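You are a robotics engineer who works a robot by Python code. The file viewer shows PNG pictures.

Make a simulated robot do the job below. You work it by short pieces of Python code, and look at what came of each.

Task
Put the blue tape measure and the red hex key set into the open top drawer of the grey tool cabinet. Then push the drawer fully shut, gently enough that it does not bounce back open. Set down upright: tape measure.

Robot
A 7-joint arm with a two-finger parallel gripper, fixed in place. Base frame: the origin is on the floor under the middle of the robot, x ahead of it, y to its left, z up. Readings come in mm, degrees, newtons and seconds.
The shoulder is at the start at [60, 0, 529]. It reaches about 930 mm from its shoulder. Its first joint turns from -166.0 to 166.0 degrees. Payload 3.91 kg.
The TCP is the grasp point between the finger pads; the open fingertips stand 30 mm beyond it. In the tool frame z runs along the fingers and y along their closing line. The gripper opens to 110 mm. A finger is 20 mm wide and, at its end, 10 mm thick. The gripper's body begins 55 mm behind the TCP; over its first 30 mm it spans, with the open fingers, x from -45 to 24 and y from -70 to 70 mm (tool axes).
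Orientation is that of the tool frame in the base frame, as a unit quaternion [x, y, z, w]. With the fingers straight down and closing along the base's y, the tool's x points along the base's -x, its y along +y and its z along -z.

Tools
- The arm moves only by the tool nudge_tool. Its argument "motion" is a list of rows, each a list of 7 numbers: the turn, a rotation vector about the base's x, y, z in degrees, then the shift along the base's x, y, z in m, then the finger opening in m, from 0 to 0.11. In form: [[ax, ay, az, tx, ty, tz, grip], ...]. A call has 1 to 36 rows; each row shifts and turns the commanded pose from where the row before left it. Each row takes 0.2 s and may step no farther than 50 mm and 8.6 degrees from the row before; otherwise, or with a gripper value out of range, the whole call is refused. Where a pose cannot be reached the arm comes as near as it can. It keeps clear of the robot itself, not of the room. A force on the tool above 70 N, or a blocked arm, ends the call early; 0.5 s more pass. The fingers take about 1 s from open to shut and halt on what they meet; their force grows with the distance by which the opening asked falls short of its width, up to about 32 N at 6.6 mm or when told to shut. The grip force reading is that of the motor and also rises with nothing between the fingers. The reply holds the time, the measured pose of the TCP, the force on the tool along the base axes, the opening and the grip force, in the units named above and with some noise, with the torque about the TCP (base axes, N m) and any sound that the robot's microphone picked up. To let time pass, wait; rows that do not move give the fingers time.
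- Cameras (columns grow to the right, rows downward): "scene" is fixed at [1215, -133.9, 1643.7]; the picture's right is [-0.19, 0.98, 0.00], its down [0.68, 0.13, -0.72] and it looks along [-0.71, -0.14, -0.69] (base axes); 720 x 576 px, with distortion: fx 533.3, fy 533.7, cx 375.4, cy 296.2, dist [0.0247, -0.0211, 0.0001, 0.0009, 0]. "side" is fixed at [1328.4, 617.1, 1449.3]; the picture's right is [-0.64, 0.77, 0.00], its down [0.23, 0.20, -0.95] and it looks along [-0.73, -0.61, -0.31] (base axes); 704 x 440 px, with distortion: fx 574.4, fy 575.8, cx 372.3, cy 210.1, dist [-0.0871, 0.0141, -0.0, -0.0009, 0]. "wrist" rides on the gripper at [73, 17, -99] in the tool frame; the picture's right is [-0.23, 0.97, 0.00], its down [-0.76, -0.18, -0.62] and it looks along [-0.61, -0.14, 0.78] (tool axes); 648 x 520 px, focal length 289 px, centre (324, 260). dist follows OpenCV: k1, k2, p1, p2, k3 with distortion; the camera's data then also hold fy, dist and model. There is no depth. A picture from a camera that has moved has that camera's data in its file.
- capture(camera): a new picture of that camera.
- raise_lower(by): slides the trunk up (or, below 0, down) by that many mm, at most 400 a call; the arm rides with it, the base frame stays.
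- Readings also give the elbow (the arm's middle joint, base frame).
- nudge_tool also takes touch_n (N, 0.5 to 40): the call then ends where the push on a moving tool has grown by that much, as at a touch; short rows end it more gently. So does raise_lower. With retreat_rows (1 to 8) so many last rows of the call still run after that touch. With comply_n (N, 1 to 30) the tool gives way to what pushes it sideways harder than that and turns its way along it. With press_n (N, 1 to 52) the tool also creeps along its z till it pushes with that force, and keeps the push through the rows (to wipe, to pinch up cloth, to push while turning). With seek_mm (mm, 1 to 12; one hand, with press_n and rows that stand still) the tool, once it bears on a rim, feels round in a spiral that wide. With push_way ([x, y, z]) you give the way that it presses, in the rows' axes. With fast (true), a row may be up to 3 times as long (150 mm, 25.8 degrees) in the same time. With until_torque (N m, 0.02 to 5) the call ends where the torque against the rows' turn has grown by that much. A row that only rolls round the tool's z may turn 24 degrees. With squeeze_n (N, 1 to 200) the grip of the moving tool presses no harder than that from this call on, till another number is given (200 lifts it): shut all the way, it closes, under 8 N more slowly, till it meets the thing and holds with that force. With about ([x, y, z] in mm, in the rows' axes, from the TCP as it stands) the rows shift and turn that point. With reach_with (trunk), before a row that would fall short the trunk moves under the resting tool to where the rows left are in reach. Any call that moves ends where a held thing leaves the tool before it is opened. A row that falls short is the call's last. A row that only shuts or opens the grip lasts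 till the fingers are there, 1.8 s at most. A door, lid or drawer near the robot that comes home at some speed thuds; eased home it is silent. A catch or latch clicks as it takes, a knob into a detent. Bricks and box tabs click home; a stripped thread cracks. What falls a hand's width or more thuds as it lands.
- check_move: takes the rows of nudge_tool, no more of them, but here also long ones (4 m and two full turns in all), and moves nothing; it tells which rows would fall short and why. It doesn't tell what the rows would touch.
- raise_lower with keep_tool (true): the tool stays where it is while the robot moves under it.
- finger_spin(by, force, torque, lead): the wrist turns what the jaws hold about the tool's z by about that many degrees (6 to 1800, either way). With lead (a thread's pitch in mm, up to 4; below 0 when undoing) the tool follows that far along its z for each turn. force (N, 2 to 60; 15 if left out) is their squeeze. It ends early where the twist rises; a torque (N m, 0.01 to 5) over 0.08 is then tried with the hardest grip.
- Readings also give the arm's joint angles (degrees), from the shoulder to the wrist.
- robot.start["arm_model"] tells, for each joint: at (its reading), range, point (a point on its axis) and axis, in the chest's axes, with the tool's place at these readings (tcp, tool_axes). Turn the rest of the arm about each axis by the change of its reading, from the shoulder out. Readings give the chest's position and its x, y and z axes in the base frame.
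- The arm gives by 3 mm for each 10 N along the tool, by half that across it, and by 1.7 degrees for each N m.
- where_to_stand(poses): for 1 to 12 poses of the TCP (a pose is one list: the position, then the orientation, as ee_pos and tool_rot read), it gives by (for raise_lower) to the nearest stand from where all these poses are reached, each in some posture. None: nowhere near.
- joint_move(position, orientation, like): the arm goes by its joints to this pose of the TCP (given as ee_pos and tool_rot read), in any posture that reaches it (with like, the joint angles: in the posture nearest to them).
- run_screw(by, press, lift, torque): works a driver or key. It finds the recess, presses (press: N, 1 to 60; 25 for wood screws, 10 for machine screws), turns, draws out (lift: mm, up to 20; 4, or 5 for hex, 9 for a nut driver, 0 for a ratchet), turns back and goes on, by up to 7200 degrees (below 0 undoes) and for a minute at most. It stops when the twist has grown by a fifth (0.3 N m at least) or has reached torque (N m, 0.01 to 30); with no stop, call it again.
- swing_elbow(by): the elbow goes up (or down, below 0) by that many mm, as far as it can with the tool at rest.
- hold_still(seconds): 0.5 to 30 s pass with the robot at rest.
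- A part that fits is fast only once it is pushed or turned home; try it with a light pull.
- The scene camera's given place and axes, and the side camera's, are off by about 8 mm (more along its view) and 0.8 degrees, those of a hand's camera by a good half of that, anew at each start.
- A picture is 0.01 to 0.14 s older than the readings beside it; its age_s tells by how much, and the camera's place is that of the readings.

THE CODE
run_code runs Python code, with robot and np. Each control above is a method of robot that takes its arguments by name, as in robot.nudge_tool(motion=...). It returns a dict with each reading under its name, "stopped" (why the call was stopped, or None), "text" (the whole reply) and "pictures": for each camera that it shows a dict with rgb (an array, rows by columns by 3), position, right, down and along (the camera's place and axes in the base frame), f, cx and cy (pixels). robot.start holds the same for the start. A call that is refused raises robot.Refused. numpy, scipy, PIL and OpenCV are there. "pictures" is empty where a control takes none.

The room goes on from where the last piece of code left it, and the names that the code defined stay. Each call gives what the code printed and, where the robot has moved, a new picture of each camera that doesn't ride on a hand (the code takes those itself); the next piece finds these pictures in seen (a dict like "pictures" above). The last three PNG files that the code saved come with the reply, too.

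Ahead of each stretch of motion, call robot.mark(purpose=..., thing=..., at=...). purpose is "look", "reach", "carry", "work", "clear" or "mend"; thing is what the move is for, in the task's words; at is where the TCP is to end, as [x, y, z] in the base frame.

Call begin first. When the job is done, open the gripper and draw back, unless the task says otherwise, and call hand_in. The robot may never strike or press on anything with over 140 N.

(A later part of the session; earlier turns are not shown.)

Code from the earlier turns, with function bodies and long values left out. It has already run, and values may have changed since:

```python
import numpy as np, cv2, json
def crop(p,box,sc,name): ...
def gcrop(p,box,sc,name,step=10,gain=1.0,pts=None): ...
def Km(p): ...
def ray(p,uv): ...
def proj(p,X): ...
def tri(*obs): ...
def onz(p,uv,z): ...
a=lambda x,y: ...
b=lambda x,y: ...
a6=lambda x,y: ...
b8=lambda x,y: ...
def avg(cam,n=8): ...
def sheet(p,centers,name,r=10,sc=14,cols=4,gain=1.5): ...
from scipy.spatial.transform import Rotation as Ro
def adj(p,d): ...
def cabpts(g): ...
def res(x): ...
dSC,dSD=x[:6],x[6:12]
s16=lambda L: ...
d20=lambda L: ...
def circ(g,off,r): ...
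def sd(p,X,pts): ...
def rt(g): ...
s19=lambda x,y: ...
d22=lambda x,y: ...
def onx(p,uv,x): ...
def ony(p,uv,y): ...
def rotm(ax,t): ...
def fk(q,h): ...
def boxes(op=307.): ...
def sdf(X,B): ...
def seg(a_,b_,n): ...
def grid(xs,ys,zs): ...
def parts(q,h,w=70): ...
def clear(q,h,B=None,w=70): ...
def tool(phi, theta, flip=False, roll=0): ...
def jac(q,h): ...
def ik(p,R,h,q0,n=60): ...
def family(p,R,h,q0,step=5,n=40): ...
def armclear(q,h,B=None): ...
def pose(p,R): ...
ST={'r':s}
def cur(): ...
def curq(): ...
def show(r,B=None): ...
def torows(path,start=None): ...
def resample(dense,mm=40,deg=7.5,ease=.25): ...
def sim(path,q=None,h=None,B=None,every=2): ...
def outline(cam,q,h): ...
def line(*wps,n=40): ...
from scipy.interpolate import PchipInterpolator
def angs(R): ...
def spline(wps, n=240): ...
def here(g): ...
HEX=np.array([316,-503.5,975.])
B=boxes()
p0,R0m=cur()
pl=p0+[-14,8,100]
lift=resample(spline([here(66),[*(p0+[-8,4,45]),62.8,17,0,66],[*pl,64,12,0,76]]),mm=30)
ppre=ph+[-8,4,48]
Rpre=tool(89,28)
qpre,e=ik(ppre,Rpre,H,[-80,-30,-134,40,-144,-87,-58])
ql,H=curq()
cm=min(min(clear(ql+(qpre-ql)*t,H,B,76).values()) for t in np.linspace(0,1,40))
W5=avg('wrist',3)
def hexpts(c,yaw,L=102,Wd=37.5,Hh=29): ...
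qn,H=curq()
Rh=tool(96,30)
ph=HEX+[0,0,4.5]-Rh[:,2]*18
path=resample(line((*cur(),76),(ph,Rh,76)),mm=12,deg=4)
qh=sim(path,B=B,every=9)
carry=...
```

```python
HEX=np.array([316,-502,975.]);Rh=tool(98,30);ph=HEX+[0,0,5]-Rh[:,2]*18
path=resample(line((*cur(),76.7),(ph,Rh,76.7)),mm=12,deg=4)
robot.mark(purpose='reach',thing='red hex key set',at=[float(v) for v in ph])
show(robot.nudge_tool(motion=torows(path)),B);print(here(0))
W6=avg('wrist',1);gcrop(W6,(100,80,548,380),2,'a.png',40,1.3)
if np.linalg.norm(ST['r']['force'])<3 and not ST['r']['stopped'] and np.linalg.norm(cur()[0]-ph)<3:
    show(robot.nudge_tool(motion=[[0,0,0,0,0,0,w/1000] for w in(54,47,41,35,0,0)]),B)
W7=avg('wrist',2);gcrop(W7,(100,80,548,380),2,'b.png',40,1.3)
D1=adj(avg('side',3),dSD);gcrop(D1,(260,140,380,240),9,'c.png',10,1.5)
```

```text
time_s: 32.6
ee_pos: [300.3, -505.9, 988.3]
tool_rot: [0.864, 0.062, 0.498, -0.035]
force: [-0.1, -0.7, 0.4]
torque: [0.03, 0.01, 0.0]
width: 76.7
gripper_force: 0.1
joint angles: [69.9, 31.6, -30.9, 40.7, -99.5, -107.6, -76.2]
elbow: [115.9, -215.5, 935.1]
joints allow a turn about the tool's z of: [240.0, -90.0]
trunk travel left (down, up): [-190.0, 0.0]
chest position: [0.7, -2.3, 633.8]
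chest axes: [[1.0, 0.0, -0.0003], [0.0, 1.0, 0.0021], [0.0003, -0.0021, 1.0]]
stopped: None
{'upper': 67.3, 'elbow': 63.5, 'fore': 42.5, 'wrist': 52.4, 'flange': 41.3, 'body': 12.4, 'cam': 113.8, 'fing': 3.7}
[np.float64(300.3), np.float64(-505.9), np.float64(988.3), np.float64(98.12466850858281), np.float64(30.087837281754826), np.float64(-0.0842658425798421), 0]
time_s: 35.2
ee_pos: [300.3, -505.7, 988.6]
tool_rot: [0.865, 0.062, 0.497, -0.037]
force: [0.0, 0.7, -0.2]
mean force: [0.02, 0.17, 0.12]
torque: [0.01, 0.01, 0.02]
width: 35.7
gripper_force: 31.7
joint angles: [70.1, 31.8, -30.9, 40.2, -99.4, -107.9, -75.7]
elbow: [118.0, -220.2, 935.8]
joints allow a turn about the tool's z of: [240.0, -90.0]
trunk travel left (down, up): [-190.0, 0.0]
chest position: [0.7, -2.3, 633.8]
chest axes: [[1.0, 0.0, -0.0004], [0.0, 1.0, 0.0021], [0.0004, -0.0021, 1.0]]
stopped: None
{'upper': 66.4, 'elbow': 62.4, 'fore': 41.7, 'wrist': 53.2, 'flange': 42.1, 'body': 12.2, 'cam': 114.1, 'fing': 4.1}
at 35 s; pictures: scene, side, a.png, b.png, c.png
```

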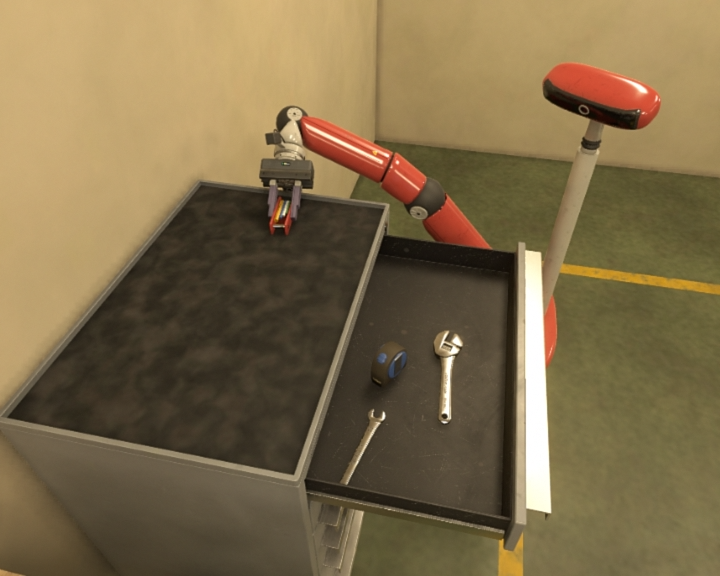

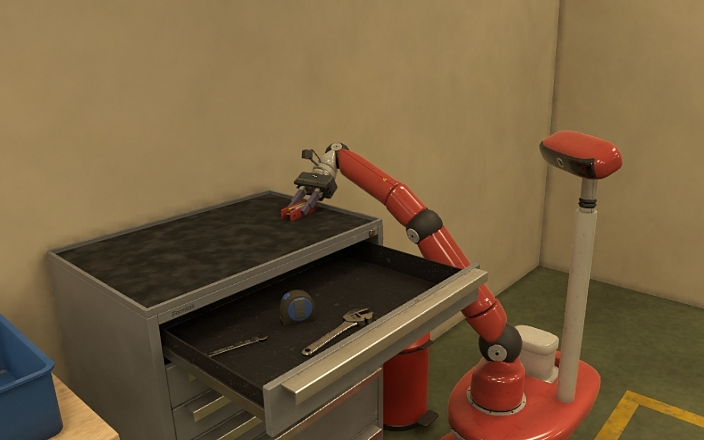

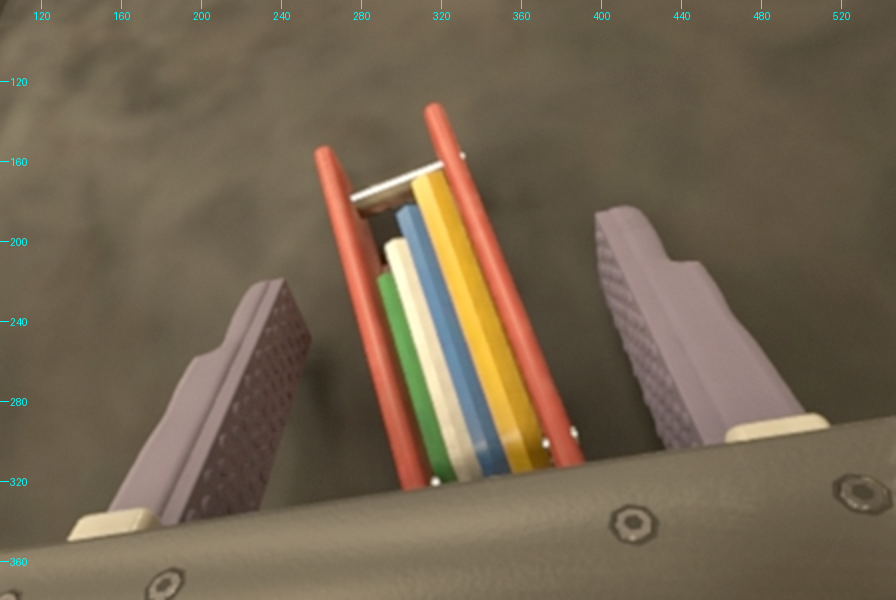

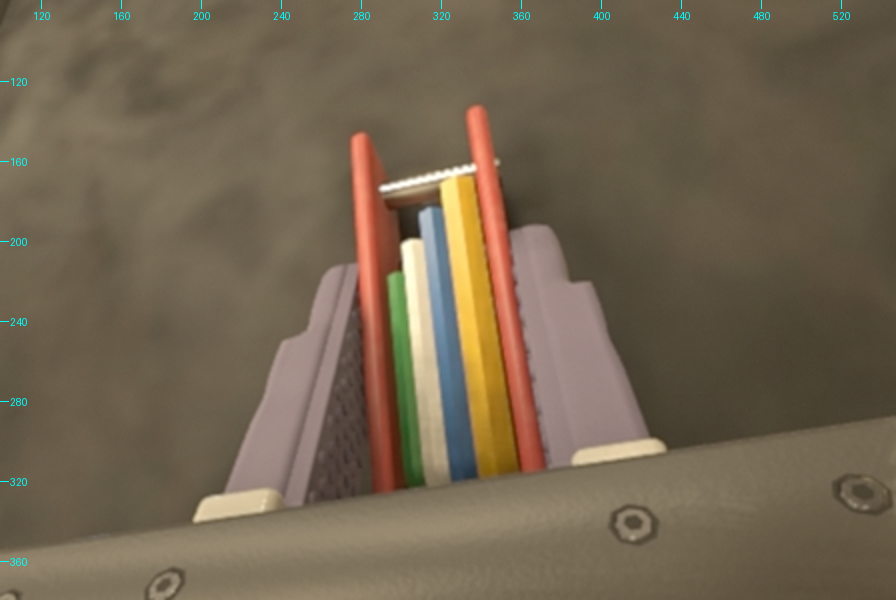

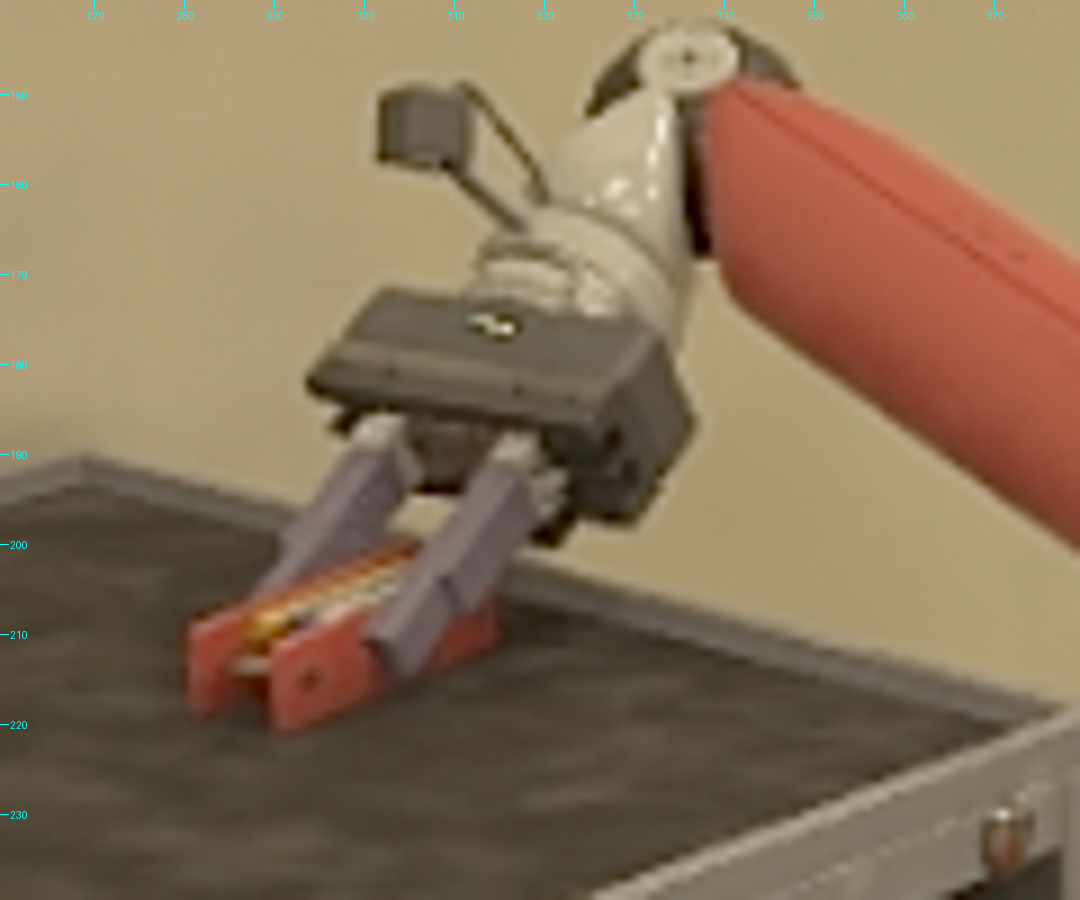

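```python
pH=cur()[0];_,tg,rl=angs(cur()[1])
carry=resample(spline([here(0),[*(pH+[2,9,35]),95,tg,rl,0],[335,-400,1040,92,tg,rl,0],[400,-228,1032,86,tg,rl,0],[421,-194,975,84,tg,rl,0],[421,-194,892,84,tg,rl,0]]),mm=34)
qe=sim(carry,B=B,every=1)
pG,RG=cur();u=np.array([RG[0,2],RG[1,2],0]);u/=np.linalg.norm(u);v=np.cross([0,0,1],u)
hp=np.array([a_*u+b_*v+[0,0,-29] for a_ in(-37,15,68) for b_ in(-20,20)])@RG
hc=[int(sdf(hp@R.T+p,B).min()) for p,R,g in carry];print(hc)
ck=robot.check_move(motion=torows(carry))['text'];print(ck)
if ck.startswith('every') and min(hc[1:])>8:
    robot.mark(purpose='carry',thing='red hex key set',at=[421,-194,881])
    show(robot.nudge_tool(motion=torows(carry)),B);print(here(0))
    W8=avg('wrist',1);gcrop(W8,(100,80,548,380),2,'a.png',40,1.3)
    if not ST['r']['stopped'] and ST['r']['width']>33 and min(clear(*curq(),B,36).values())>10:
        show(robot.nudge_tool(motion=[[0,0,0,0,0,-.0035,0]]*2+[[0,0,0,0,0,-.0015,0]]*7,touch_n=3.0),B);print(here(0))
    S1=adj(avg('scene',3),dSC);D1=adj(avg('side',3),dSD)
    gcrop(S1,(340,230,500,400),6,'b.png',10,1.5);gcrop(D1,(270,220,430,350),7,'c.png',10,1.5)
```

```text
0 [ 300. -505.  999.] [  71.   33.  -31.   36.  -98. -108.  -73.] err 0.0 elb [ 116. -225.  931.] fing 14.6 fore 39.7
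1 [ 302. -499. 1020.] [  72.   33.  -30.   32.  -97. -108.  -68.] err 0.0 elb [ 113. -227.  931.] fing 35.6 fore 43.7
2 [ 310. -472. 1033.] [  66.   26.  -33.   42. -102. -105.  -69.] err 0.0 elb [ 121. -186.  956.] fing 48.1 fore 61.4
3 [ 320. -442. 1038.] [  59.   20.  -35.   51. -106. -101.  -71.] err 0.0 elb [ 122. -146.  976.] fing 52.8 fore 80.0
4 [ 331. -412. 1040.] [  52.   14.  -35.   59. -111.  -97.  -71.] err 0.0 elb [ 116. -109.  990.] fing 55.0 fore 96.4
5 [ 342. -381. 1040.] [  46.    8.  -35.   66. -117.  -91.  -70.] err 0.0 elb [ 101.  -75. 1001.] fing 55.2 fore 108.7
6 [ 352. -351. 1040.] [  41.    2.  -33.   72. -123.  -85.  -67.] err 0.0 elb [  82.  -46. 1007.] fing 54.7 fore 116.4
7 [ 363. -321. 1039.] [  37.   -3.  -30.   77. -128.  -79.  -64.] err 0.0 elb [  59.  -24. 1010.] fing 46.1 fore 120.6
8 [ 373. -291. 1037.] [  34.   -8.  -26.   81. -133.  -73.  -59.] err 0.0 elb [  38.   -6. 1010.] fing 43.7 fore 123.7
9 [ 385. -261. 1036.] [  32.  -11.  -21.   85. -137.  -67.  -54.] err 0.0 elb [  20.    9. 1008.] fing 45.1 fore 130.3
10 [ 398. -232. 1033.] [  32.  -14.  -16.   88. -141.  -62.  -49.] err 0.0 elb [   6.   20. 1006.] fing 59.9 fore 140.8
11 [ 411. -209. 1016.] [  32.  -17.  -11.   93. -144.  -57.  -45.] err 0.0 elb [  -5.   30. 1003.] body 55.0 fore 143.1
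12 [ 420. -196.  988.] [  31.  -19.   -8.  100. -144.  -51.  -45.] err 0.0 elb [ -14.   38. 1001.] body 38.7 fore 132.4
13 [ 421. -194.  957.] [  30.  -20.   -9.  106. -143.  -46.  -48.] err 0.0 elb [-21.  40. 999.] body 31.7 fore 104.6
14 [ 421. -194.  925.] [  29.  -21.  -10.  112. -140.  -42.  -52.] err 0.0 elb [-27.  40. 998.] body 29.2 fore 76.8
15 [ 421. -194.  903.] [  28.  -21.  -11.  115. -138.  -39.  -56.] err 0.0 elb [-29.  38. 997.] fing 27.1 fore 58.1
16 [ 421. -194.  892.] [  27.  -21.  -11.  117. -137.  -38.  -57.] err 0.0 elb [-30.  37. 997.] fing 16.2 fore 48.8
[9, 30, 42, 47, 49, 49, 49, 39, 40, 37, 48, 58, 68, 59, 41, 21, 11]
every row is in reach
time_s: 39.8
ee_pos: [421.4, -194.2, 891.2]
tool_rot: [0.865, -0.047, 0.499, 0.028]
force: [0.1, -0.6, -1.6]
torque: [0.03, 0.01, 0.0]
width: 35.7
gripper_force: 31.3
joint angles: [32.0, -20.5, -8.0, 117.2, -133.9, -38.5, -59.8]
elbow: [-24.7, 47.5, 998.3]
joints allow a turn about the tool's z of: [240.0, -130.0]
trunk travel left (down, up): [-190.0, 0.0]
chest position: [-0.5, -0.0, 634.7]
chest axes: [[1.0, 0.0, -0.0002], [0.0, 1.0, -0.0006], [0.0002, 0.0006, 1.0]]
stopped: None
{'upper': 177.0, 'elbow': 215.8, 'fore': 48.5, 'wrist': 30.3, 'flange': 46.8, 'body': 28.0, 'cam': 68.9, 'fing': 16.8}
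[np.float64(421.4), np.float64(-194.2), np.float64(891.2), np.float64(83.6782514270906), np.float64(30.035691638230624), np.float64(-0.10150298050557005), 0]
time_s: 41.9
ee_pos: [420.8, -193.0, 879.2]
tool_rot: [0.865, -0.047, 0.499, 0.029]
force: [0.0, 0.4, 0.5]
torque: [-0.04, 0.08, 0.03]
width: 35.7
gripper_force: 31.4
joint angles: [31.2, -20.5, -8.5, 119.1, -132.6, -37.0, -61.8]
elbow: [-22.9, 45.6, 996.9]
joints allow a turn about the tool's z of: [250.0, -130.0]
trunk travel left (down, up): [-190.0, 0.0]
chest position: [-0.6, 0.1, 634.6]
chest axes: [[1.0, 0.0, 0.0], [0.0, 1.0, -0.0007], [0.0, 0.0007, 1.0]]
stopped in row 8: the force on the tool changed by as much as was asked; the commanded pose now lies on the row's line, as far along as the tool got
stopped: stopped in row 8: the force on the tool changed by as much as was asked; the commanded pose now lies on the row's line, as far along as the tool got
{'upper': 177.3, 'elbow': 216.4, 'fore': 38.3, 'wrist': 20.2, 'flange': 46.3, 'body': 17.0, 'cam': 65.7, 'fing': 4.7}
[np.float64(420.8), np.float64(-193.0), np.float64(879.2), np.float64(83.563803596306), np.float64(30.030032656214996), np.float64(-0.21595081129016586), 0]
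at 42 s; pictures: scene, side, a.png, b.png, c.png
```

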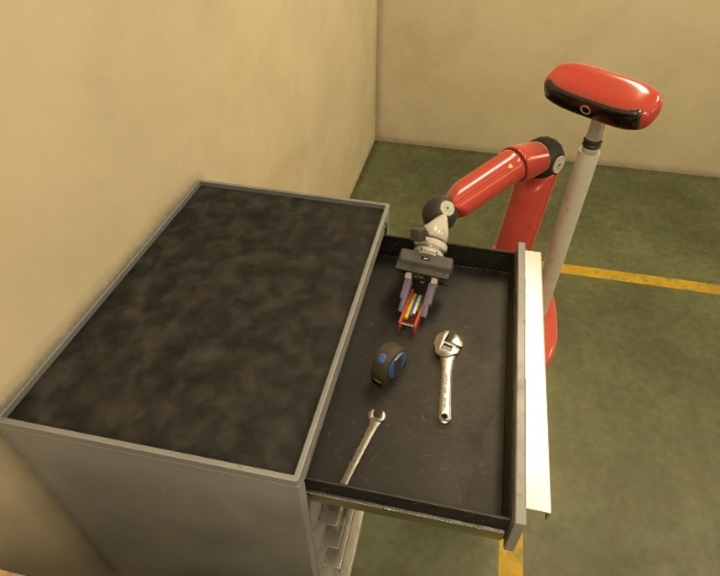

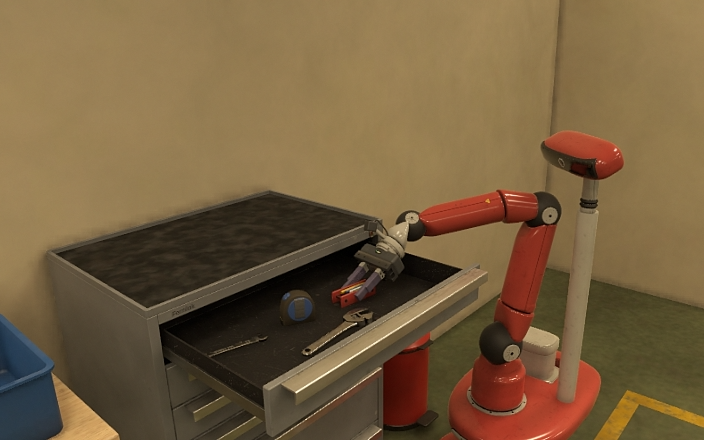

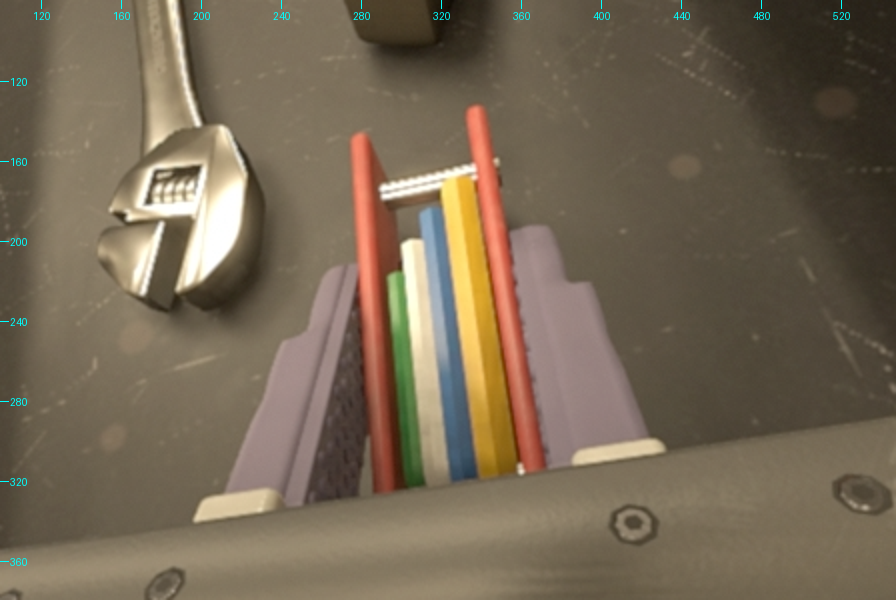

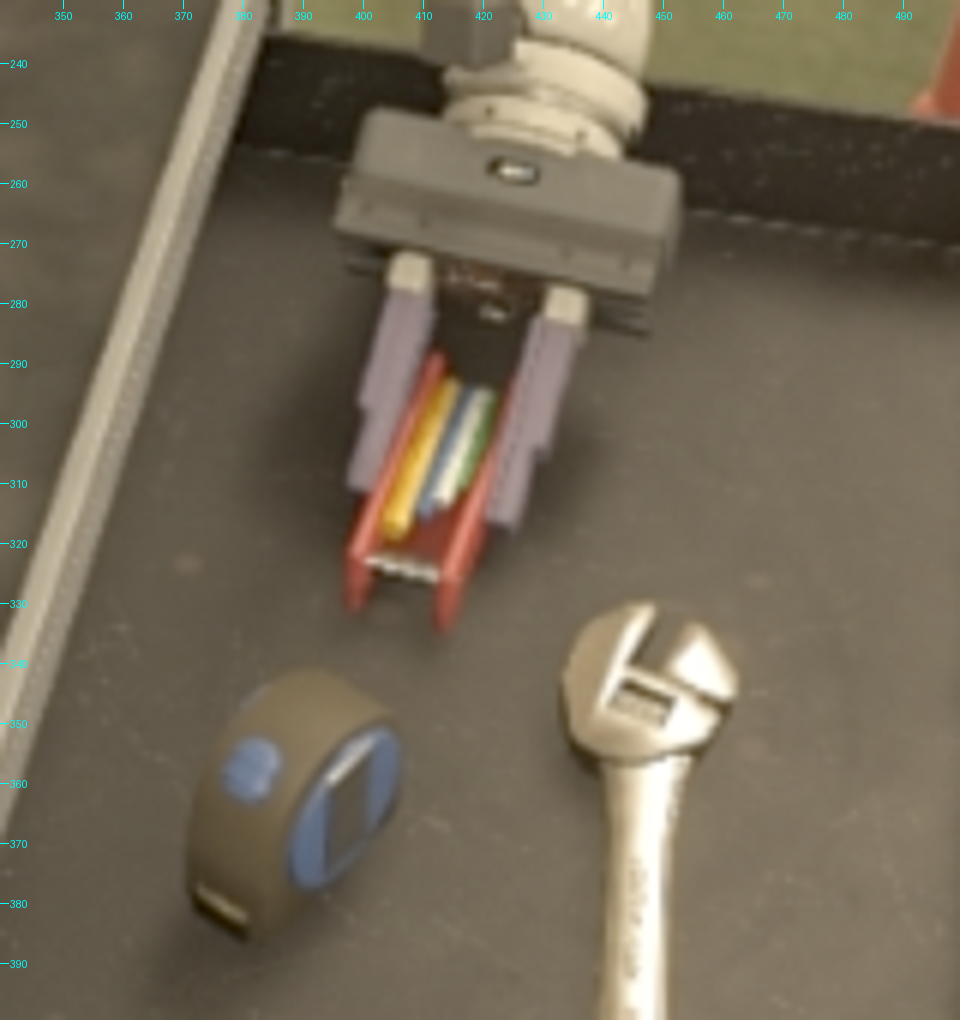

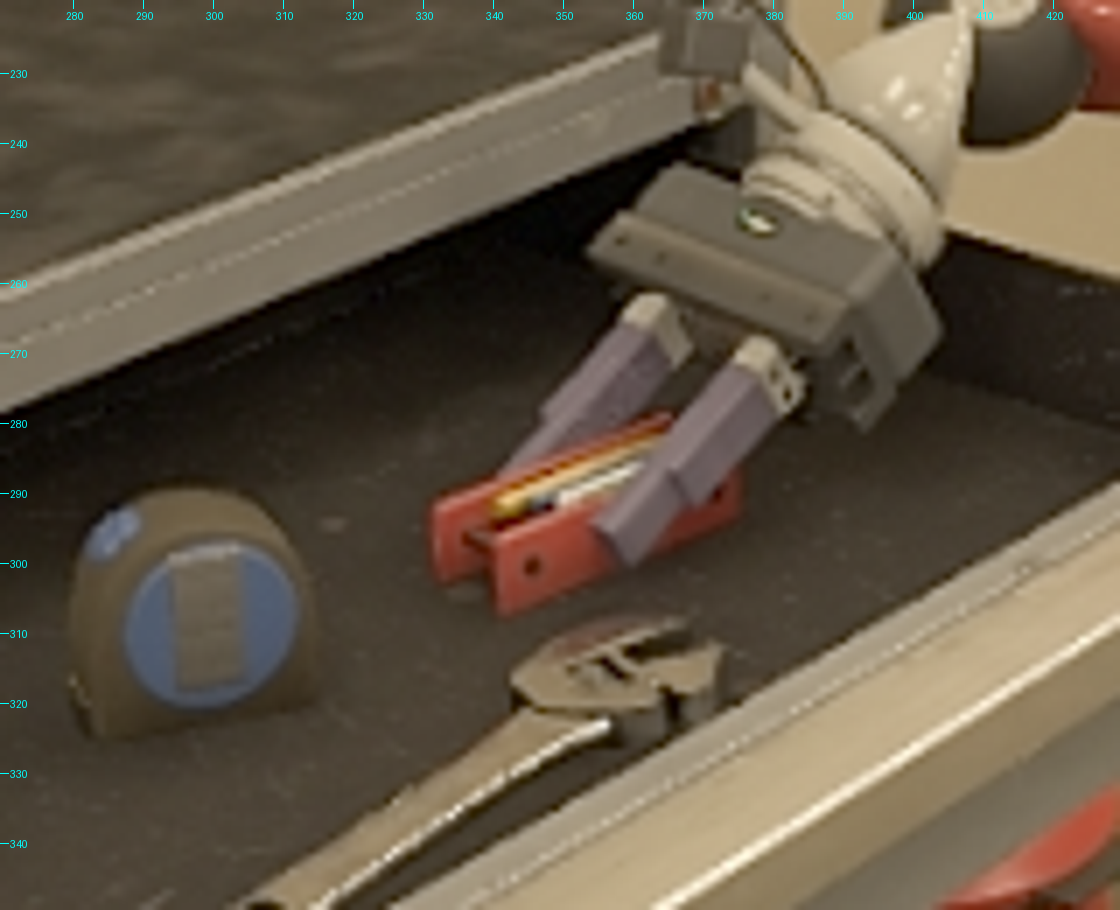

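```python
print('tape button',tri((S1,(339.5+251/6,229.5+768/6)),(D1,(269.5+112/7,219.5+533/7))))
o,r_=ray(D1,(269.5+190/7,219.5+488/7));c=np.array([590,-215.]);t_=((c-o[:2])@r_[:2])/(r_[:2]@r_[:2]);print('sight line over tape top',o+t_*r_)
q0,H=curq();p0,R0m=cur();off=p0-fk(q0,H)[0]
Rp=tool(30,30);tipoff=Rp@np.array([10,10,30.]);print(tipoff,Rp@np.array([10,-10,30.]))
ppush=np.array([505,49.5+22,918])-tipoff;print(ppush)
qp,e=ik(ppush,Rp,H,[-20,0,-15,92,-62,98,-95]);print(qp,e,clear(qp,H,B,0))
qv1,e=ik(p0+[0,4,48],tool(83,25),H,q0);print(qv1)
qv2=np.array([12,-20,-9,111,-128,-3,-58.])
qv3=np.array([0,-17,-11,107,-112,30,-68.])
qv4,e=ik(ppush+[-5,0,70],tool(38,22),H,qp);print(qv4)
Q=PchipInterpolator([0,.1,.33,.52,.88,1],[q0,qv1,qv2,qv3,qv4,qp])
dense=[]
for t in np.linspace(0,1,300):
    p,R=fk(Q(t),H)[:2];dense.append((p+off*(1-t),R,58 if t<.25 else 0))
path=resample(dense,mm=30,deg=6);qe=sim(path,B=B,every=1)
print([tuple(int(v) for v in angs(R)) for p,R,g in path])
print([int(np.linalg.norm((b_[0]-b_[1][:,2]*205)-(a_[0]-a_[1][:,2]*205))) for a_,b_ in zip(path,path[1:])])
push=[(ppush+[0,-d,0],Rp,0) for d in np.linspace(55,330,6)]
for pp in push: qe=sim([pp],q=qe,h=H,B=boxes(max(0,329+pp[0][1]-ppush[1])))
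print(robot.check_move(motion=torows(path+push))['text'])
```

```text
tape button (array([ 609.7, -230.9,  915.2]), [0.1, 0.1])
sight line over tape top [ 591.01 -215.9   927.62]
[  6.83 -31.83  -6.34] [ 24.15 -21.83  -6.34]
[498.17 103.33 924.34]
[-35.85   7.59   0.77  84.48 -59.82  94.71 -84.94] 3.87710399052609e-05 {'upper': 77.9, 'elbow': 76.9, 'fore': 81.5, 'wrist': 130.3, 'flange': 121.8, 'body': 65.0, 'cam': 120.2, 'fing': 20.5}
[  31.37  -22.47   -7.78  115.45 -131.77  -37.26  -59.25]
[-37.32   3.94   1.69  81.56 -68.29  92.62 -93.86]
0 [ 420. -192.  889.] [  31.  -21.   -8.  119. -132.  -37.  -61.] err 0.0 elb [-28.  46. 997.] fing 13.9 fore 44.0
1 [ 420. -189.  909.] [  31.  -22.   -8.  117. -132.  -37.  -60.] err 0.0 elb [-33.  50. 996.] fing 26.5 fore 56.4
2 [ 426. -188.  938.] [  31.  -23.   -7.  115. -131.  -35.  -59.] err 0.0 elb [-35.  51. 995.] body 39.5 fore 69.8
3 [ 446. -184.  960.] [  29.  -22.   -5.  114. -128.  -29.  -61.] err 0.0 elb [-32.  47. 997.] body 45.6 fore 70.9
4 [ 464. -179.  981.] [  27.  -21.   -4.  113. -124.  -20.  -63.] err 0.0 elb [-29.  42. 998.] body 53.5 fore 71.6
5 [ 479. -174. 1002.] [  23.  -20.   -4.  112. -119.  -12.  -67.] err 0.0 elb [-28.  33. 999.] body 64.3 fore 73.3
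6 [ 488. -173. 1022.] [  14.  -20.   -7.  111. -113.   -2.  -72.] err 0.0 elb [ -30.   16. 1000.] body 74.8 fore 75.9
7 [ 490. -178. 1040.] [  -0.  -20.  -15.  110. -115.    9.  -72.] err 0.0 elb [-34. -12. 999.] fore 77.9 fore 77.9
8 [ 489. -188. 1053.] [  -4.  -20.  -17.  109. -117.   16.  -68.] err 0.0 elb [ -30.  -18. 1000.] fore 79.6 fore 79.6
9 [ 486. -197. 1063.] [  -3.  -19.  -15.  109. -116.   23.  -67.] err 0.0 elb [ -24.  -16. 1001.] fore 81.6 fore 81.6
10 [ 483. -201. 1071.] [  -2.  -17.  -12.  107. -113.   30.  -68.] err 0.0 elb [ -16.  -12. 1003.] fore 79.7 fore 79.7
11 [ 488. -186. 1079.] [  -1.  -15.   -8.  105. -106.   39.  -71.] err 0.0 elb [  -1.   -8. 1006.] fore 75.9 fore 75.9
12 [ 496. -158. 1084.] [  -3.  -13.   -3.  101. -100.   47.  -75.] err 0.0 elb [  14.   -5. 1008.] fore 77.4 fore 77.4
13 [ 503. -129. 1085.] [ -4. -11.   0.  99. -96.  53. -78.] err 0.0 elb [  26.   -3. 1010.] fore 81.7 fore 81.7
14 [ 507.  -99. 1083.] [ -6.  -9.   4.  96. -92.  59. -81.] err 0.0 elb [  37.   -1. 1010.] fore 86.0 fore 86.0
15 [ 510.  -69. 1078.] [ -8.  -8.   7.  94. -89.  65. -83.] err 0.0 elb [  48.    1. 1011.] fore 91.3 fore 91.3
16 [ 510.  -40. 1072.] [-10.  -6.   9.  91. -86.  70. -85.] err 0.0 elb [  58.    5. 1011.] body 94.7 fore 95.1
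17 [ 509.  -11. 1063.] [-12.  -4.  12.  89. -83.  75. -87.] err 0.0 elb [  68.    8. 1011.] body 90.4 fore 99.1
18 [ 506.   17. 1053.] [-14.  -3.  14.  87. -80.  80. -89.] err 0.0 elb [  78.   13. 1011.] body 85.8 fore 102.9
19 [ 502.   44. 1042.] [-16.  -1.  16.  85. -78.  84. -91.] err 0.0 elb [  87.   17. 1010.] body 85.4 fore 105.9
20 [ 498.   70. 1028.] [-18.   1.  18.  83. -75.  88. -92.] err 0.0 elb [  97.   23. 1009.] fing 80.4 fore 103.9
21 [ 493.   94. 1010.] [-19.   3.  20.  82. -72.  92. -93.] err 0.0 elb [ 108.   29. 1007.] fing 63.2 fore 98.2
22 [494. 107. 983.] [-20.   5.  21.  82. -68.  95. -93.] err 0.0 elb [ 120.   35. 1005.] fing 45.3 fore 89.7
23 [496. 111. 954.] [-20.   7.  21.  83. -65.  96. -89.] err 0.0 elb [ 130.   38. 1003.] fing 34.5 fore 81.2
24 [497. 107. 934.] [-20.   8.  20.  84. -63.  97. -86.] err 0.0 elb [ 136.   40. 1001.] fing 24.4 fore 75.6
25 [498. 103. 924.] [-19.   8.  20.  84. -62.  97. -84.] err 0.0 elb [ 139.   40. 1001.] fing 20.5 fore 72.9
[(83, 29, 0), (83, 26, 0), (82, 23, 0), (79, 17, -2), (77, 12, -3), (74, 7, -3), (71, 2, -2), (67, -2, -1), (62, -5, 0), (57, -7, 2), (51, -8, 5), (45, -9, 8), (42, -8, 9), (41, -6, 10), (40, -3, 10), (39, -1, 10), (39, 1, 10), (39, 4, 9), (39, 8, 8), (39, 11, 6), (39, 15, 4), (38, 19, 1), (37, 23, 0), (34, 27, 0), (31, 29, 0), (30, 29, 0)]
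[14, 16, 20, 21, 20, 16, 10, 9, 10, 15, 35, 40, 36, 33, 31, 30, 28, 27, 25, 24, 21, 19, 22, 17, 9]
0 [498.  48. 924.] [-14.   3.  17.  90. -61.  89. -87.] err 0.0 elb [ 112.   23. 1007.] fing -1.5 fore 92.3
0 [498.  -7. 924.] [-10.  -1.  13.  94. -60.  82. -91.] err 0.0 elb [  89.   12. 1010.] fing -1.5 fore 113.9
0 [498. -62. 924.] [ -5.  -4.   9.  97. -59.  75. -95.] err 0.0 elb [  73.    6. 1011.] fing -1.5 fore 135.9
0 [ 498. -117.  924.] [ -2.  -5.   4.  99. -59.  67. -99.] err 0.0 elb [  64.    2. 1011.] fing -1.5 fore 156.8
0 [ 498. -172.  924.] [   2.   -6.   -1.   99.  -57.   60. -104.] err 0.0 elb [  62.   -2. 1011.] fing -1.5 fore 168.2
0 [ 498. -227.  924.] [   5.   -5.   -6.   98.  -55.   53. -110.] err 0.0 elb [  69.   -6. 1011.] fing -2.5 fore 172.4
every row is in reach
at 42 s; pictures: scene, side
```

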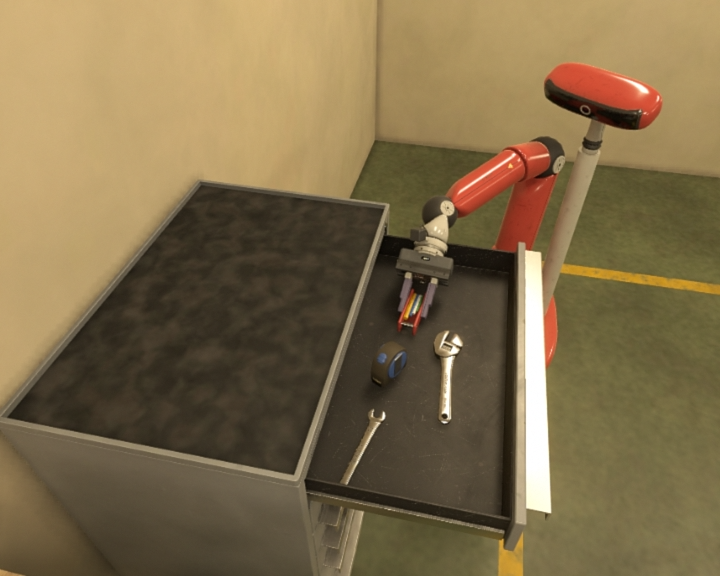

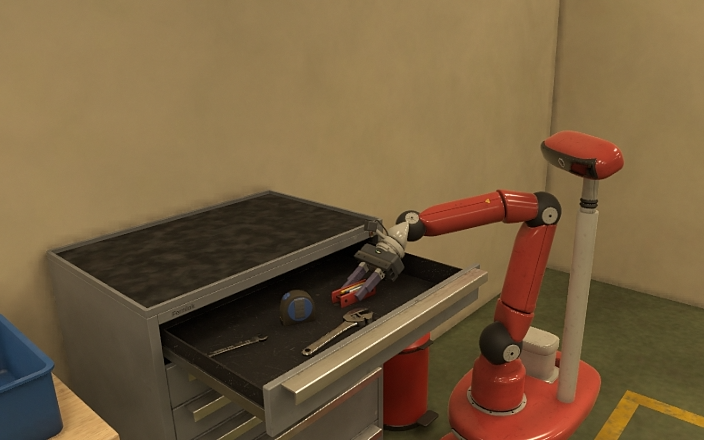

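```python
Rp=tool(25,25);tipoff=Rp@np.array([9,9,30.]);ppush=np.array([505,49.5+20,918])-tipoff
qp,e=ik(ppush,Rp,H,[-35,5,0,85,-65,95,-85]);print(ppush,qp,e)
qv4,e=ik(ppush+[0,-12,62],tool(31,19),H,qp)
qv2=np.array([10,-19.5,-9,111,-122,-2,-64.])
qv3=np.array([-10,-13,-7,104,-102,38,-77.])
Q=PchipInterpolator([0,.09,.31,.55,.9,1],[q0,qv1,qv2,qv3,qv4,qp])
dense=[]
for t in np.linspace(0,1,300):
    p,R=fk(Q(t),H)[:2];dense.append((p+off*(1-t),R,58))
path=[(p,R,58 if i<6 else 0) for i,(p,R,g) in enumerate(resample(dense,mm=30,deg=6))];qe=sim(path,B=B,every=1)
rng=np.random.default_rng(0)
for k in range(8):
    q=q0+np.linalg.svd(jac(q0,H)[2])[2][-1]*rng.uniform(-15,15);cm=99
    for p,R,g in path:
        q,e=ik(p,R,H,q);cm=min(cm,armclear(q,H,B))
    print(q.round(0),cm)
push=[(ppush+[0,-d,0],Rp,0) for d in np.linspace(55,335,6)]
print(robot.check_move(motion=torows(path+push))['text'])
```

```text
[500.06 101.39 922.52] [-36.24  10.2    0.79  84.07 -64.03  99.04 -81.  ] 0.008403421835826888
0 [ 420. -192.  889.] [  31.  -21.   -8.  119. -133.  -37.  -61.] err 0.0 elb [-28.  46. 997.] fing 13.6 fore 43.8
1 [ 420. -189.  908.] [  31.  -22.   -8.  117. -132.  -37.  -60.] err 0.0 elb [-33.  50. 996.] fing 25.7 fore 55.8
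2 [ 424. -188.  936.] [  31.  -23.   -8.  115. -131.  -36.  -60.] err 0.0 elb [-36.  51. 995.] body 38.9 fore 69.3
3 [ 443. -184.  957.] [  29.  -22.   -6.  114. -127.  -30.  -62.] err 0.0 elb [-33.  46. 996.] body 44.7 fore 70.2
4 [ 463. -178.  977.] [  26.  -21.   -5.  113. -123.  -22.  -65.] err 0.0 elb [-30.  40. 998.] body 53.1 fore 70.1
5 [ 481. -170.  997.] [  22.  -20.   -4.  112. -117.  -13.  -69.] err 0.0 elb [-28.  31. 999.] body 65.8 fore 71.2
6 [ 495. -160. 1017.] [  12.  -20.   -7.  111. -111.   -3.  -74.] err 0.0 elb [ -28.   13. 1000.] fore 73.8 fore 73.8
7 [ 507. -150. 1037.] [  -2.  -19.  -13.  110. -113.   10.  -73.] err 0.0 elb [ -25.  -13. 1001.] fore 76.6 fore 76.6
8 [ 517. -138. 1051.] [  -3.  -17.  -10.  108. -112.   19.  -71.] err 0.0 elb [ -12.  -11. 1004.] fore 69.2 fore 69.2
9 [ 525. -123. 1058.] [  -2.  -15.   -4.  106. -106.   29.  -74.] err 0.0 elb [   3.   -6. 1007.] fore 64.4 fore 64.4
10 [ 530. -105. 1059.] [  -2.  -12.    0.  104. -100.   39.  -77.] err 0.0 elb [  17.   -3. 1009.] fore 65.9 fore 65.9
11 [ 532.  -78. 1060.] [ -4. -10.   5. 100. -94.  50. -80.] err 0.0 elb [  35.    1. 1010.] fore 74.1 fore 74.1
12 [ 531.  -50. 1059.] [ -6.  -7.   9.  96. -90.  59. -83.] err 0.0 elb [  51.    4. 1011.] body 79.2 fore 80.2
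13 [ 527.  -21. 1055.] [ -8.  -5.  13.  93. -86.  68. -85.] err 0.0 elb [  66.    8. 1011.] body 78.4 fore 86.1
14 [ 521.    6. 1047.] [-10.  -2.  16.  89. -84.  76. -86.] err 0.0 elb [  81.   13. 1010.] body 76.2 fore 91.5
15 [ 515.   32. 1037.] [-12.   0.  18.  87. -81.  83. -87.] err 0.0 elb [  95.   18. 1009.] body 73.4 fore 95.2
16 [ 508.   57. 1024.] [-15.   3.  20.  84. -79.  90. -88.] err 0.0 elb [ 108.   25. 1007.] fing 76.5 fore 93.4
17 [ 501.   78. 1005.] [-16.   5.  22.  82. -76.  95. -89.] err 0.0 elb [ 123.   32. 1005.] fing 57.9 fore 85.5
18 [500.  91. 980.] [-17.   8.  23.  82. -73.  99. -89.] err 0.0 elb [ 136.   38. 1002.] fing 34.1 fore 76.2
19 [500.  97. 952.] [-18.   9.  23.  82. -70. 101. -85.] err 0.0 elb [147.  42. 999.] fing 20.2 fore 67.4
20 [500. 100. 932.] [-18.  10.  23.  83. -68. 102. -81.] err 0.0 elb [154.  44. 997.] fing 16.5 fore 62.5
21 [500. 101. 923.] [-18.  11.  23.  84. -68. 102. -79.] err 0.0 elb [156.  45. 996.] fing 17.8 fore 60.3
[-12.  11.  30.  84. -69. 104. -79.] 24.1
[-19.  11.  21.  84. -67. 102. -80.] 24.1
[  88.  -43.   80.   84.  -16.   72. -112.] 24.1
[  88.  -43.   79.   84.  -15.   72. -113.] 24.1
[ -4.  13.  41.  84. -71. 106. -78.] 24.1
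[  1.  14.  47.  84. -73. 107. -78.] 24.1
[-14.  11.  28.  84. -69. 103. -79.] 24.1
[ -8.  12.  35.  84. -70. 105. -79.] 24.1
every row is in reach
at 42 s; pictures: scene, side
```

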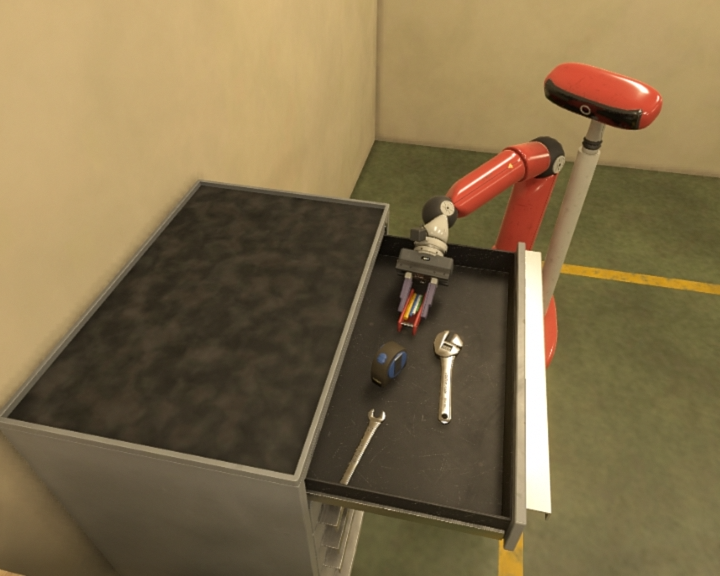

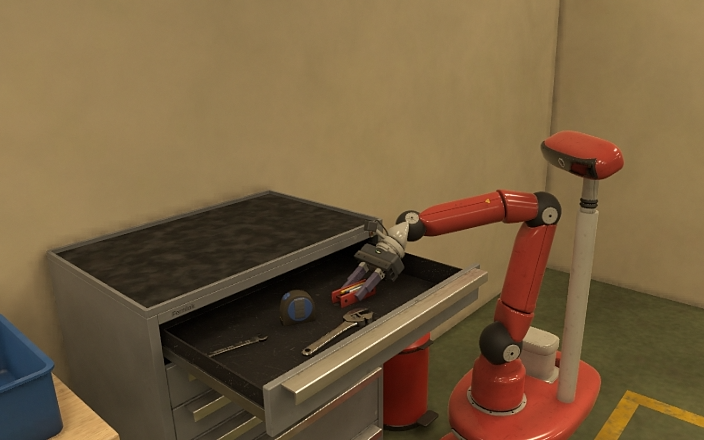

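```python
Rp=tool(28,25);tipoff=Rp@np.array([9,9,30.]);ppush=np.array([505,49.5+22,918])-tipoff
qp,e=ik(ppush,Rp,H,[-8,10,30,85,-68,100,-80]);print(ppush,qp,e)
qv4,e=ik(ppush+[0,-10,62],tool(33,19),H,qp)
qv2=np.array([24,-20,4,111,-120,-2,-64.])
qv3=np.array([12,-14,14,104,-102,36,-75.])
Q=PchipInterpolator([0,.09,.31,.55,.9,1],[q0,qv1,qv2,qv3,qv4,qp])
dense=[]
for t in np.linspace(0,1,300):
    p,R=fk(Q(t),H)[:2];dense.append((p+off*(1-t),R,58))
path=[(p,R,58 if i<6 else 0) for i,(p,R,g) in enumerate(resample(dense,mm=30,deg=6))];qe=sim(path,B=B,every=1)
for k in np.linspace(-15,15,7):
    q=q0+np.linalg.svd(jac(q0,H)[2])[2][-1]*k;cm=99
    for p,R,g in path:
        q,e=ik(p,R,H,q);cm=min(cm,armclear(q,H,B))
    print(q.round(0),cm)
push=[(ppush+[0,-d,0],Rp,0) for d in np.linspace(55,335,6)]
print(robot.check_move(motion=torows(path+push))['text'])
```

```text
[498.4  103.09 922.52] [-10.48   9.89  31.75  86.08 -68.71 100.94 -79.8 ] 0.003156908660358771
0 [ 420. -193.  889.] [  31.  -21.   -8.  119. -132.  -37.  -61.] err 0.0 elb [-28.  47. 997.] fing 13.9 fore 44.1
1 [ 418. -191.  909.] [  31.  -22.   -8.  117. -132.  -37.  -60.] err 0.0 elb [-33.  50. 996.] fing 27.1 fore 56.5
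2 [ 426. -185.  936.] [  31.  -23.   -7.  115. -131.  -36.  -59.] err 0.0 elb [-36.  51. 995.] body 41.6 fore 69.2
3 [ 445. -178.  957.] [  30.  -22.   -5.  114. -129.  -29.  -60.] err 0.0 elb [-33.  49. 996.] body 50.9 fore 70.9
4 [ 464. -169.  978.] [  28.  -22.   -2.  113. -126.  -21.  -61.] err 0.0 elb [-31.  46. 997.] body 62.2 fore 71.8
5 [ 481. -159.  998.] [  26.  -21.    1.  112. -124.  -12.  -62.] err 0.0 elb [-28.  43. 998.] fore 73.5 fore 73.5
6 [ 494. -147. 1019.] [  24.  -20.    3.  112. -122.   -3.  -63.] err 0.0 elb [-25.  39. 999.] fore 71.4 fore 71.4
7 [ 505. -133. 1040.] [  24.  -19.    8.  110. -121.    5.  -61.] err 0.0 elb [ -18.   40. 1001.] fore 65.5 fore 65.5
8 [ 514. -116. 1058.] [  30.  -19.   17.  108. -116.   13.  -62.] err 0.0 elb [  -7.   52. 1001.] fore 62.6 fore 62.6
9 [ 521.  -95. 1070.] [  38.  -18.   28.  106. -105.   21.  -68.] err 0.0 elb [   5.   65. 1001.] fore 64.8 fore 64.8
10 [ 524.  -71. 1074.] [ 40. -17.  37. 103. -95.  32. -74.] err 0.0 elb [  14.   68. 1002.] fore 69.7 fore 69.7
11 [ 525.  -41. 1075.] [ 40. -14.  44.  99. -88.  44. -79.] err 0.0 elb [  26.   62. 1004.] fore 79.0 fore 79.0
12 [ 523.  -12. 1070.] [ 39. -11.  52.  95. -85.  56. -82.] err 0.0 elb [  41.   54. 1007.] body 87.3 fore 90.1
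13 [ 519.   15. 1059.] [ 39.  -7.  59.  92. -82.  68. -84.] err 0.0 elb [  59.   42. 1009.] body 83.6 fore 98.1
14 [ 512.   40. 1045.] [ 37.  -2.  66.  88. -83.  80. -86.] err 0.0 elb [  83.   26. 1010.] body 79.3 fore 99.2
15 [ 505.   63. 1028.] [ 32.   5.  72.  86. -85.  92. -87.] err 0.0 elb [ 116.    7. 1007.] body 80.0 fore 86.0
16 [ 499.   82. 1007.] [ 26.  11.  74.  84. -86. 102. -87.] err 0.0 elb [ 148.   -3. 1001.] elbow 59.2 fore 63.0
17 [499.  94. 981.] [ 21.  15.  73.  83. -85. 108. -87.] err 0.0 elb [171.  -5. 995.] fing 36.9 fore 44.3
18 [499.  99. 952.] [ 19.  17.  73.  84. -82. 111. -83.] err 0.0 elb [187.  -6. 989.] upper 22.5 fore 30.7
19 [498. 102. 933.] [ 18.  19.  73.  85. -81. 112. -78.] err 0.0 elb [196.  -7. 986.] upper 14.6 fore 23.7
20 [498. 103. 923.] [ 18.  19.  72.  86. -80. 113. -76.] err 0.0 elb [199.  -8. 985.] upper 11.1 fore 20.6
[ -2.  11.  42.  86. -71. 103. -79.] 23.9
[  3.  12.  49.  86. -72. 104. -79.] 23.9
[ 10.  14.  59.  86. -75. 107. -78.] 23.9
[ 18.  19.  72.  86. -80. 113. -76.] 11.1
[ 87. -20. 107.  86. -46.  82. -92.] 23.9
[ 84. -25.  98.  86. -40.  78. -96.] 23.9
[ 83. -27.  94.  86. -37.  76. -98.] 23.9
every row is in reach
at 42 s; pictures: scene, side
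```

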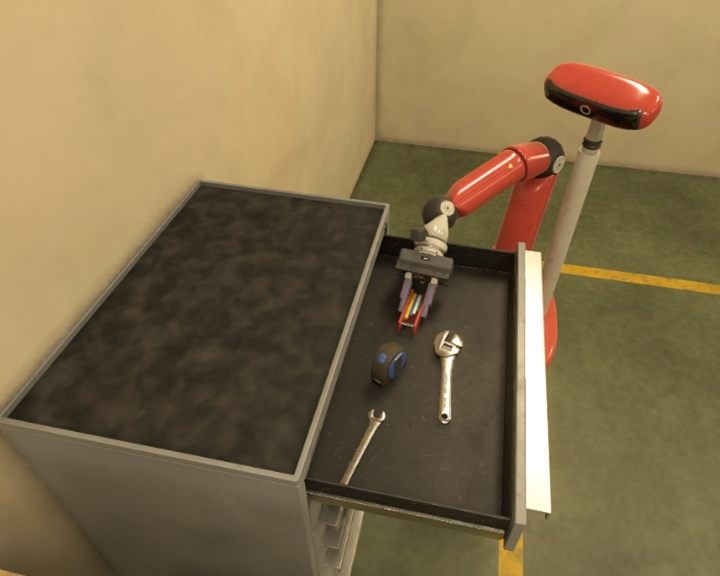

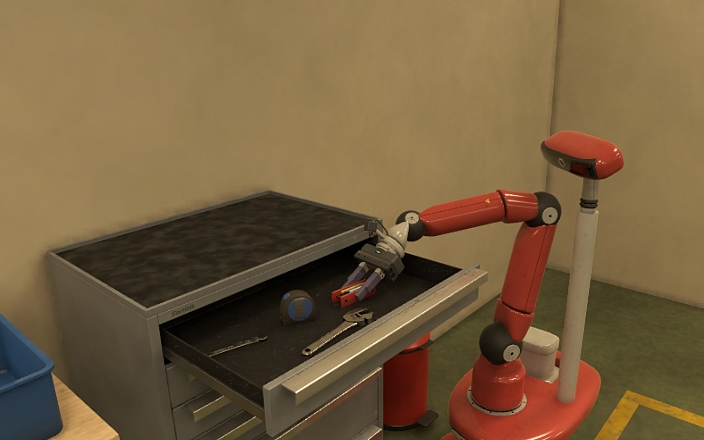

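```python
qp,e=ik(ppush,Rp,H,[-35,8,0,85,-64,98,-82])
qv4,e=ik(ppush+[0,-10,62],tool(33,19),H,qp)
qv2=np.array([2,-19.5,-15,110,-116,-1,-70.])
qv3=np.array([-20,-13,-16,103,-100,40,-79.])
Q=PchipInterpolator([0,.09,.32,.56,.9,1],[q0,qv1,qv2,qv3,qv4,qp])
dense=[]
for t in np.linspace(0,1,300):
    p,R=fk(Q(t),H)[:2];dense.append((p+off*(1-t),R,58))
path=[(p,R,58 if i<6 else 0) for i,(p,R,g) in enumerate(resample(dense,mm=30,deg=6))];qe=sim(path,B=B,every=1)
for k in np.linspace(-15,15,7):
    q=q0+np.linalg.svd(jac(q0,H)[2])[2][-1]*k;cm=99
    for p,R,g in path:
        q,e=ik(p,R,H,q);cm=min(cm,armclear(q,H,B))
    print(q.round(0),cm)
print(robot.check_move(motion=torows(path+push))['text'])
```

```text
0 [ 421. -191.  889.] [  31.  -21.   -8.  119. -133.  -37.  -61.] err 0.0 elb [-28.  47. 997.] fing 13.5 fore 43.7
1 [ 420. -189.  908.] [  31.  -22.   -8.  117. -132.  -37.  -60.] err 0.0 elb [-33.  50. 996.] fing 25.5 fore 55.7
2 [ 424. -188.  936.] [  31.  -23.   -8.  115. -131.  -36.  -60.] err 0.0 elb [-36.  50. 995.] body 38.6 fore 69.7
3 [ 441. -185.  959.] [  28.  -22.   -8.  114. -126.  -31.  -63.] err 0.0 elb [-35.  44. 996.] body 43.1 fore 71.8
4 [ 460. -179.  981.] [  25.  -21.   -7.  113. -120.  -24.  -67.] err 0.0 elb [-33.  36. 998.] body 49.6 fore 72.0
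5 [ 478. -172. 1001.] [  20.  -20.   -8.  112. -113.  -16.  -73.] err 0.0 elb [-30.  26. 999.] body 61.6 fore 73.1
6 [ 496. -162. 1021.] [  10.  -19.  -10.  111. -103.   -5.  -82.] err 0.0 elb [ -28.    7. 1000.] fore 75.8 fore 75.8
7 [ 511. -149. 1040.] [  -5.  -19.  -17.  109. -112.    9.  -74.] err 0.0 elb [ -24.  -20. 1001.] fore 79.9 fore 79.9
8 [ 522. -138. 1051.] [  -5.  -17.  -12.  107. -109.   18.  -73.] err 0.0 elb [ -10.  -15. 1004.] fore 72.9 fore 72.9
9 [ 528. -128. 1055.] [  -4.  -15.   -7.  105. -104.   27.  -75.] err 0.0 elb [   4.  -10. 1007.] fore 68.7 fore 68.7
10 [ 530. -122. 1056.] [ -4. -13.  -4. 103. -99.  35. -78.] err 0.0 elb [  16.   -7. 1008.] fore 67.8 fore 67.8
11 [ 530. -108. 1056.] [ -5. -11.  -0. 101. -94.  45. -80.] err 0.0 elb [  30.   -4. 1010.] fore 72.4 fore 72.4
12 [ 530.  -79. 1057.] [ -7.  -8.   4.  97. -90.  55. -83.] err 0.0 elb [  45.   -0. 1011.] fore 78.4 fore 78.4
13 [ 527.  -50. 1055.] [ -9.  -6.   7.  94. -87.  64. -84.] err 0.0 elb [  58.    3. 1011.] body 78.3 fore 82.7
14 [ 523.  -22. 1050.] [-11.  -4.  10.  92. -85.  71. -86.] err 0.0 elb [  70.    8. 1011.] body 75.5 fore 87.2
15 [ 518.    5. 1043.] [-13.  -2.  13.  89. -83.  77. -87.] err 0.0 elb [  81.   12. 1010.] body 73.2 fore 91.5
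16 [ 512.   32. 1034.] [-15.  -0.  16.  87. -81.  84. -88.] err 0.0 elb [  93.   18. 1009.] body 70.8 fore 95.2
17 [ 505.   57. 1021.] [-17.   2.  18.  85. -78.  89. -89.] err 0.0 elb [ 104.   24. 1008.] fing 74.3 fore 95.8
18 [ 499.   80. 1004.] [-19.   4.  19.  83. -76.  94. -89.] err 0.0 elb [ 116.   31. 1006.] fing 57.2 fore 89.9
19 [499.  95. 980.] [-20.   6.  20.  83. -73.  97. -89.] err 0.0 elb [ 129.   37. 1003.] fing 35.9 fore 81.8
20 [499. 100. 952.] [-20.   8.  20.  84. -70.  99. -86.] err 0.0 elb [ 138.   41. 1001.] fing 23.7 fore 74.8
21 [499. 102. 932.] [-20.   9.  20.  85. -68.  99. -82.] err 0.0 elb [ 143.   43. 1000.] fing 19.1 fore 70.8
22 [498. 103. 923.] [-20.   9.  20.  86. -67.  99. -81.] err 0.0 elb [145.  44. 999.] fing 19.7 fore 68.9
[  85.  -41.   80.   86.  -18.   70. -112.] 24.2
[  85.  -42.   79.   86.  -17.   69. -113.] 24.2
[-19.   9.  21.  86. -67.  99. -80.] 24.2
[-20.   9.  20.  86. -67.  99. -81.] 24.2
[-22.   9.  18.  86. -67.  99. -81.] 24.2
[-15.   9.  26.  86. -68. 100. -80.] 24.2
[ -6.  10.  37.  86. -70. 102. -79.] 24.2
every row is in reach
at 42 s; pictures: scene, side
```

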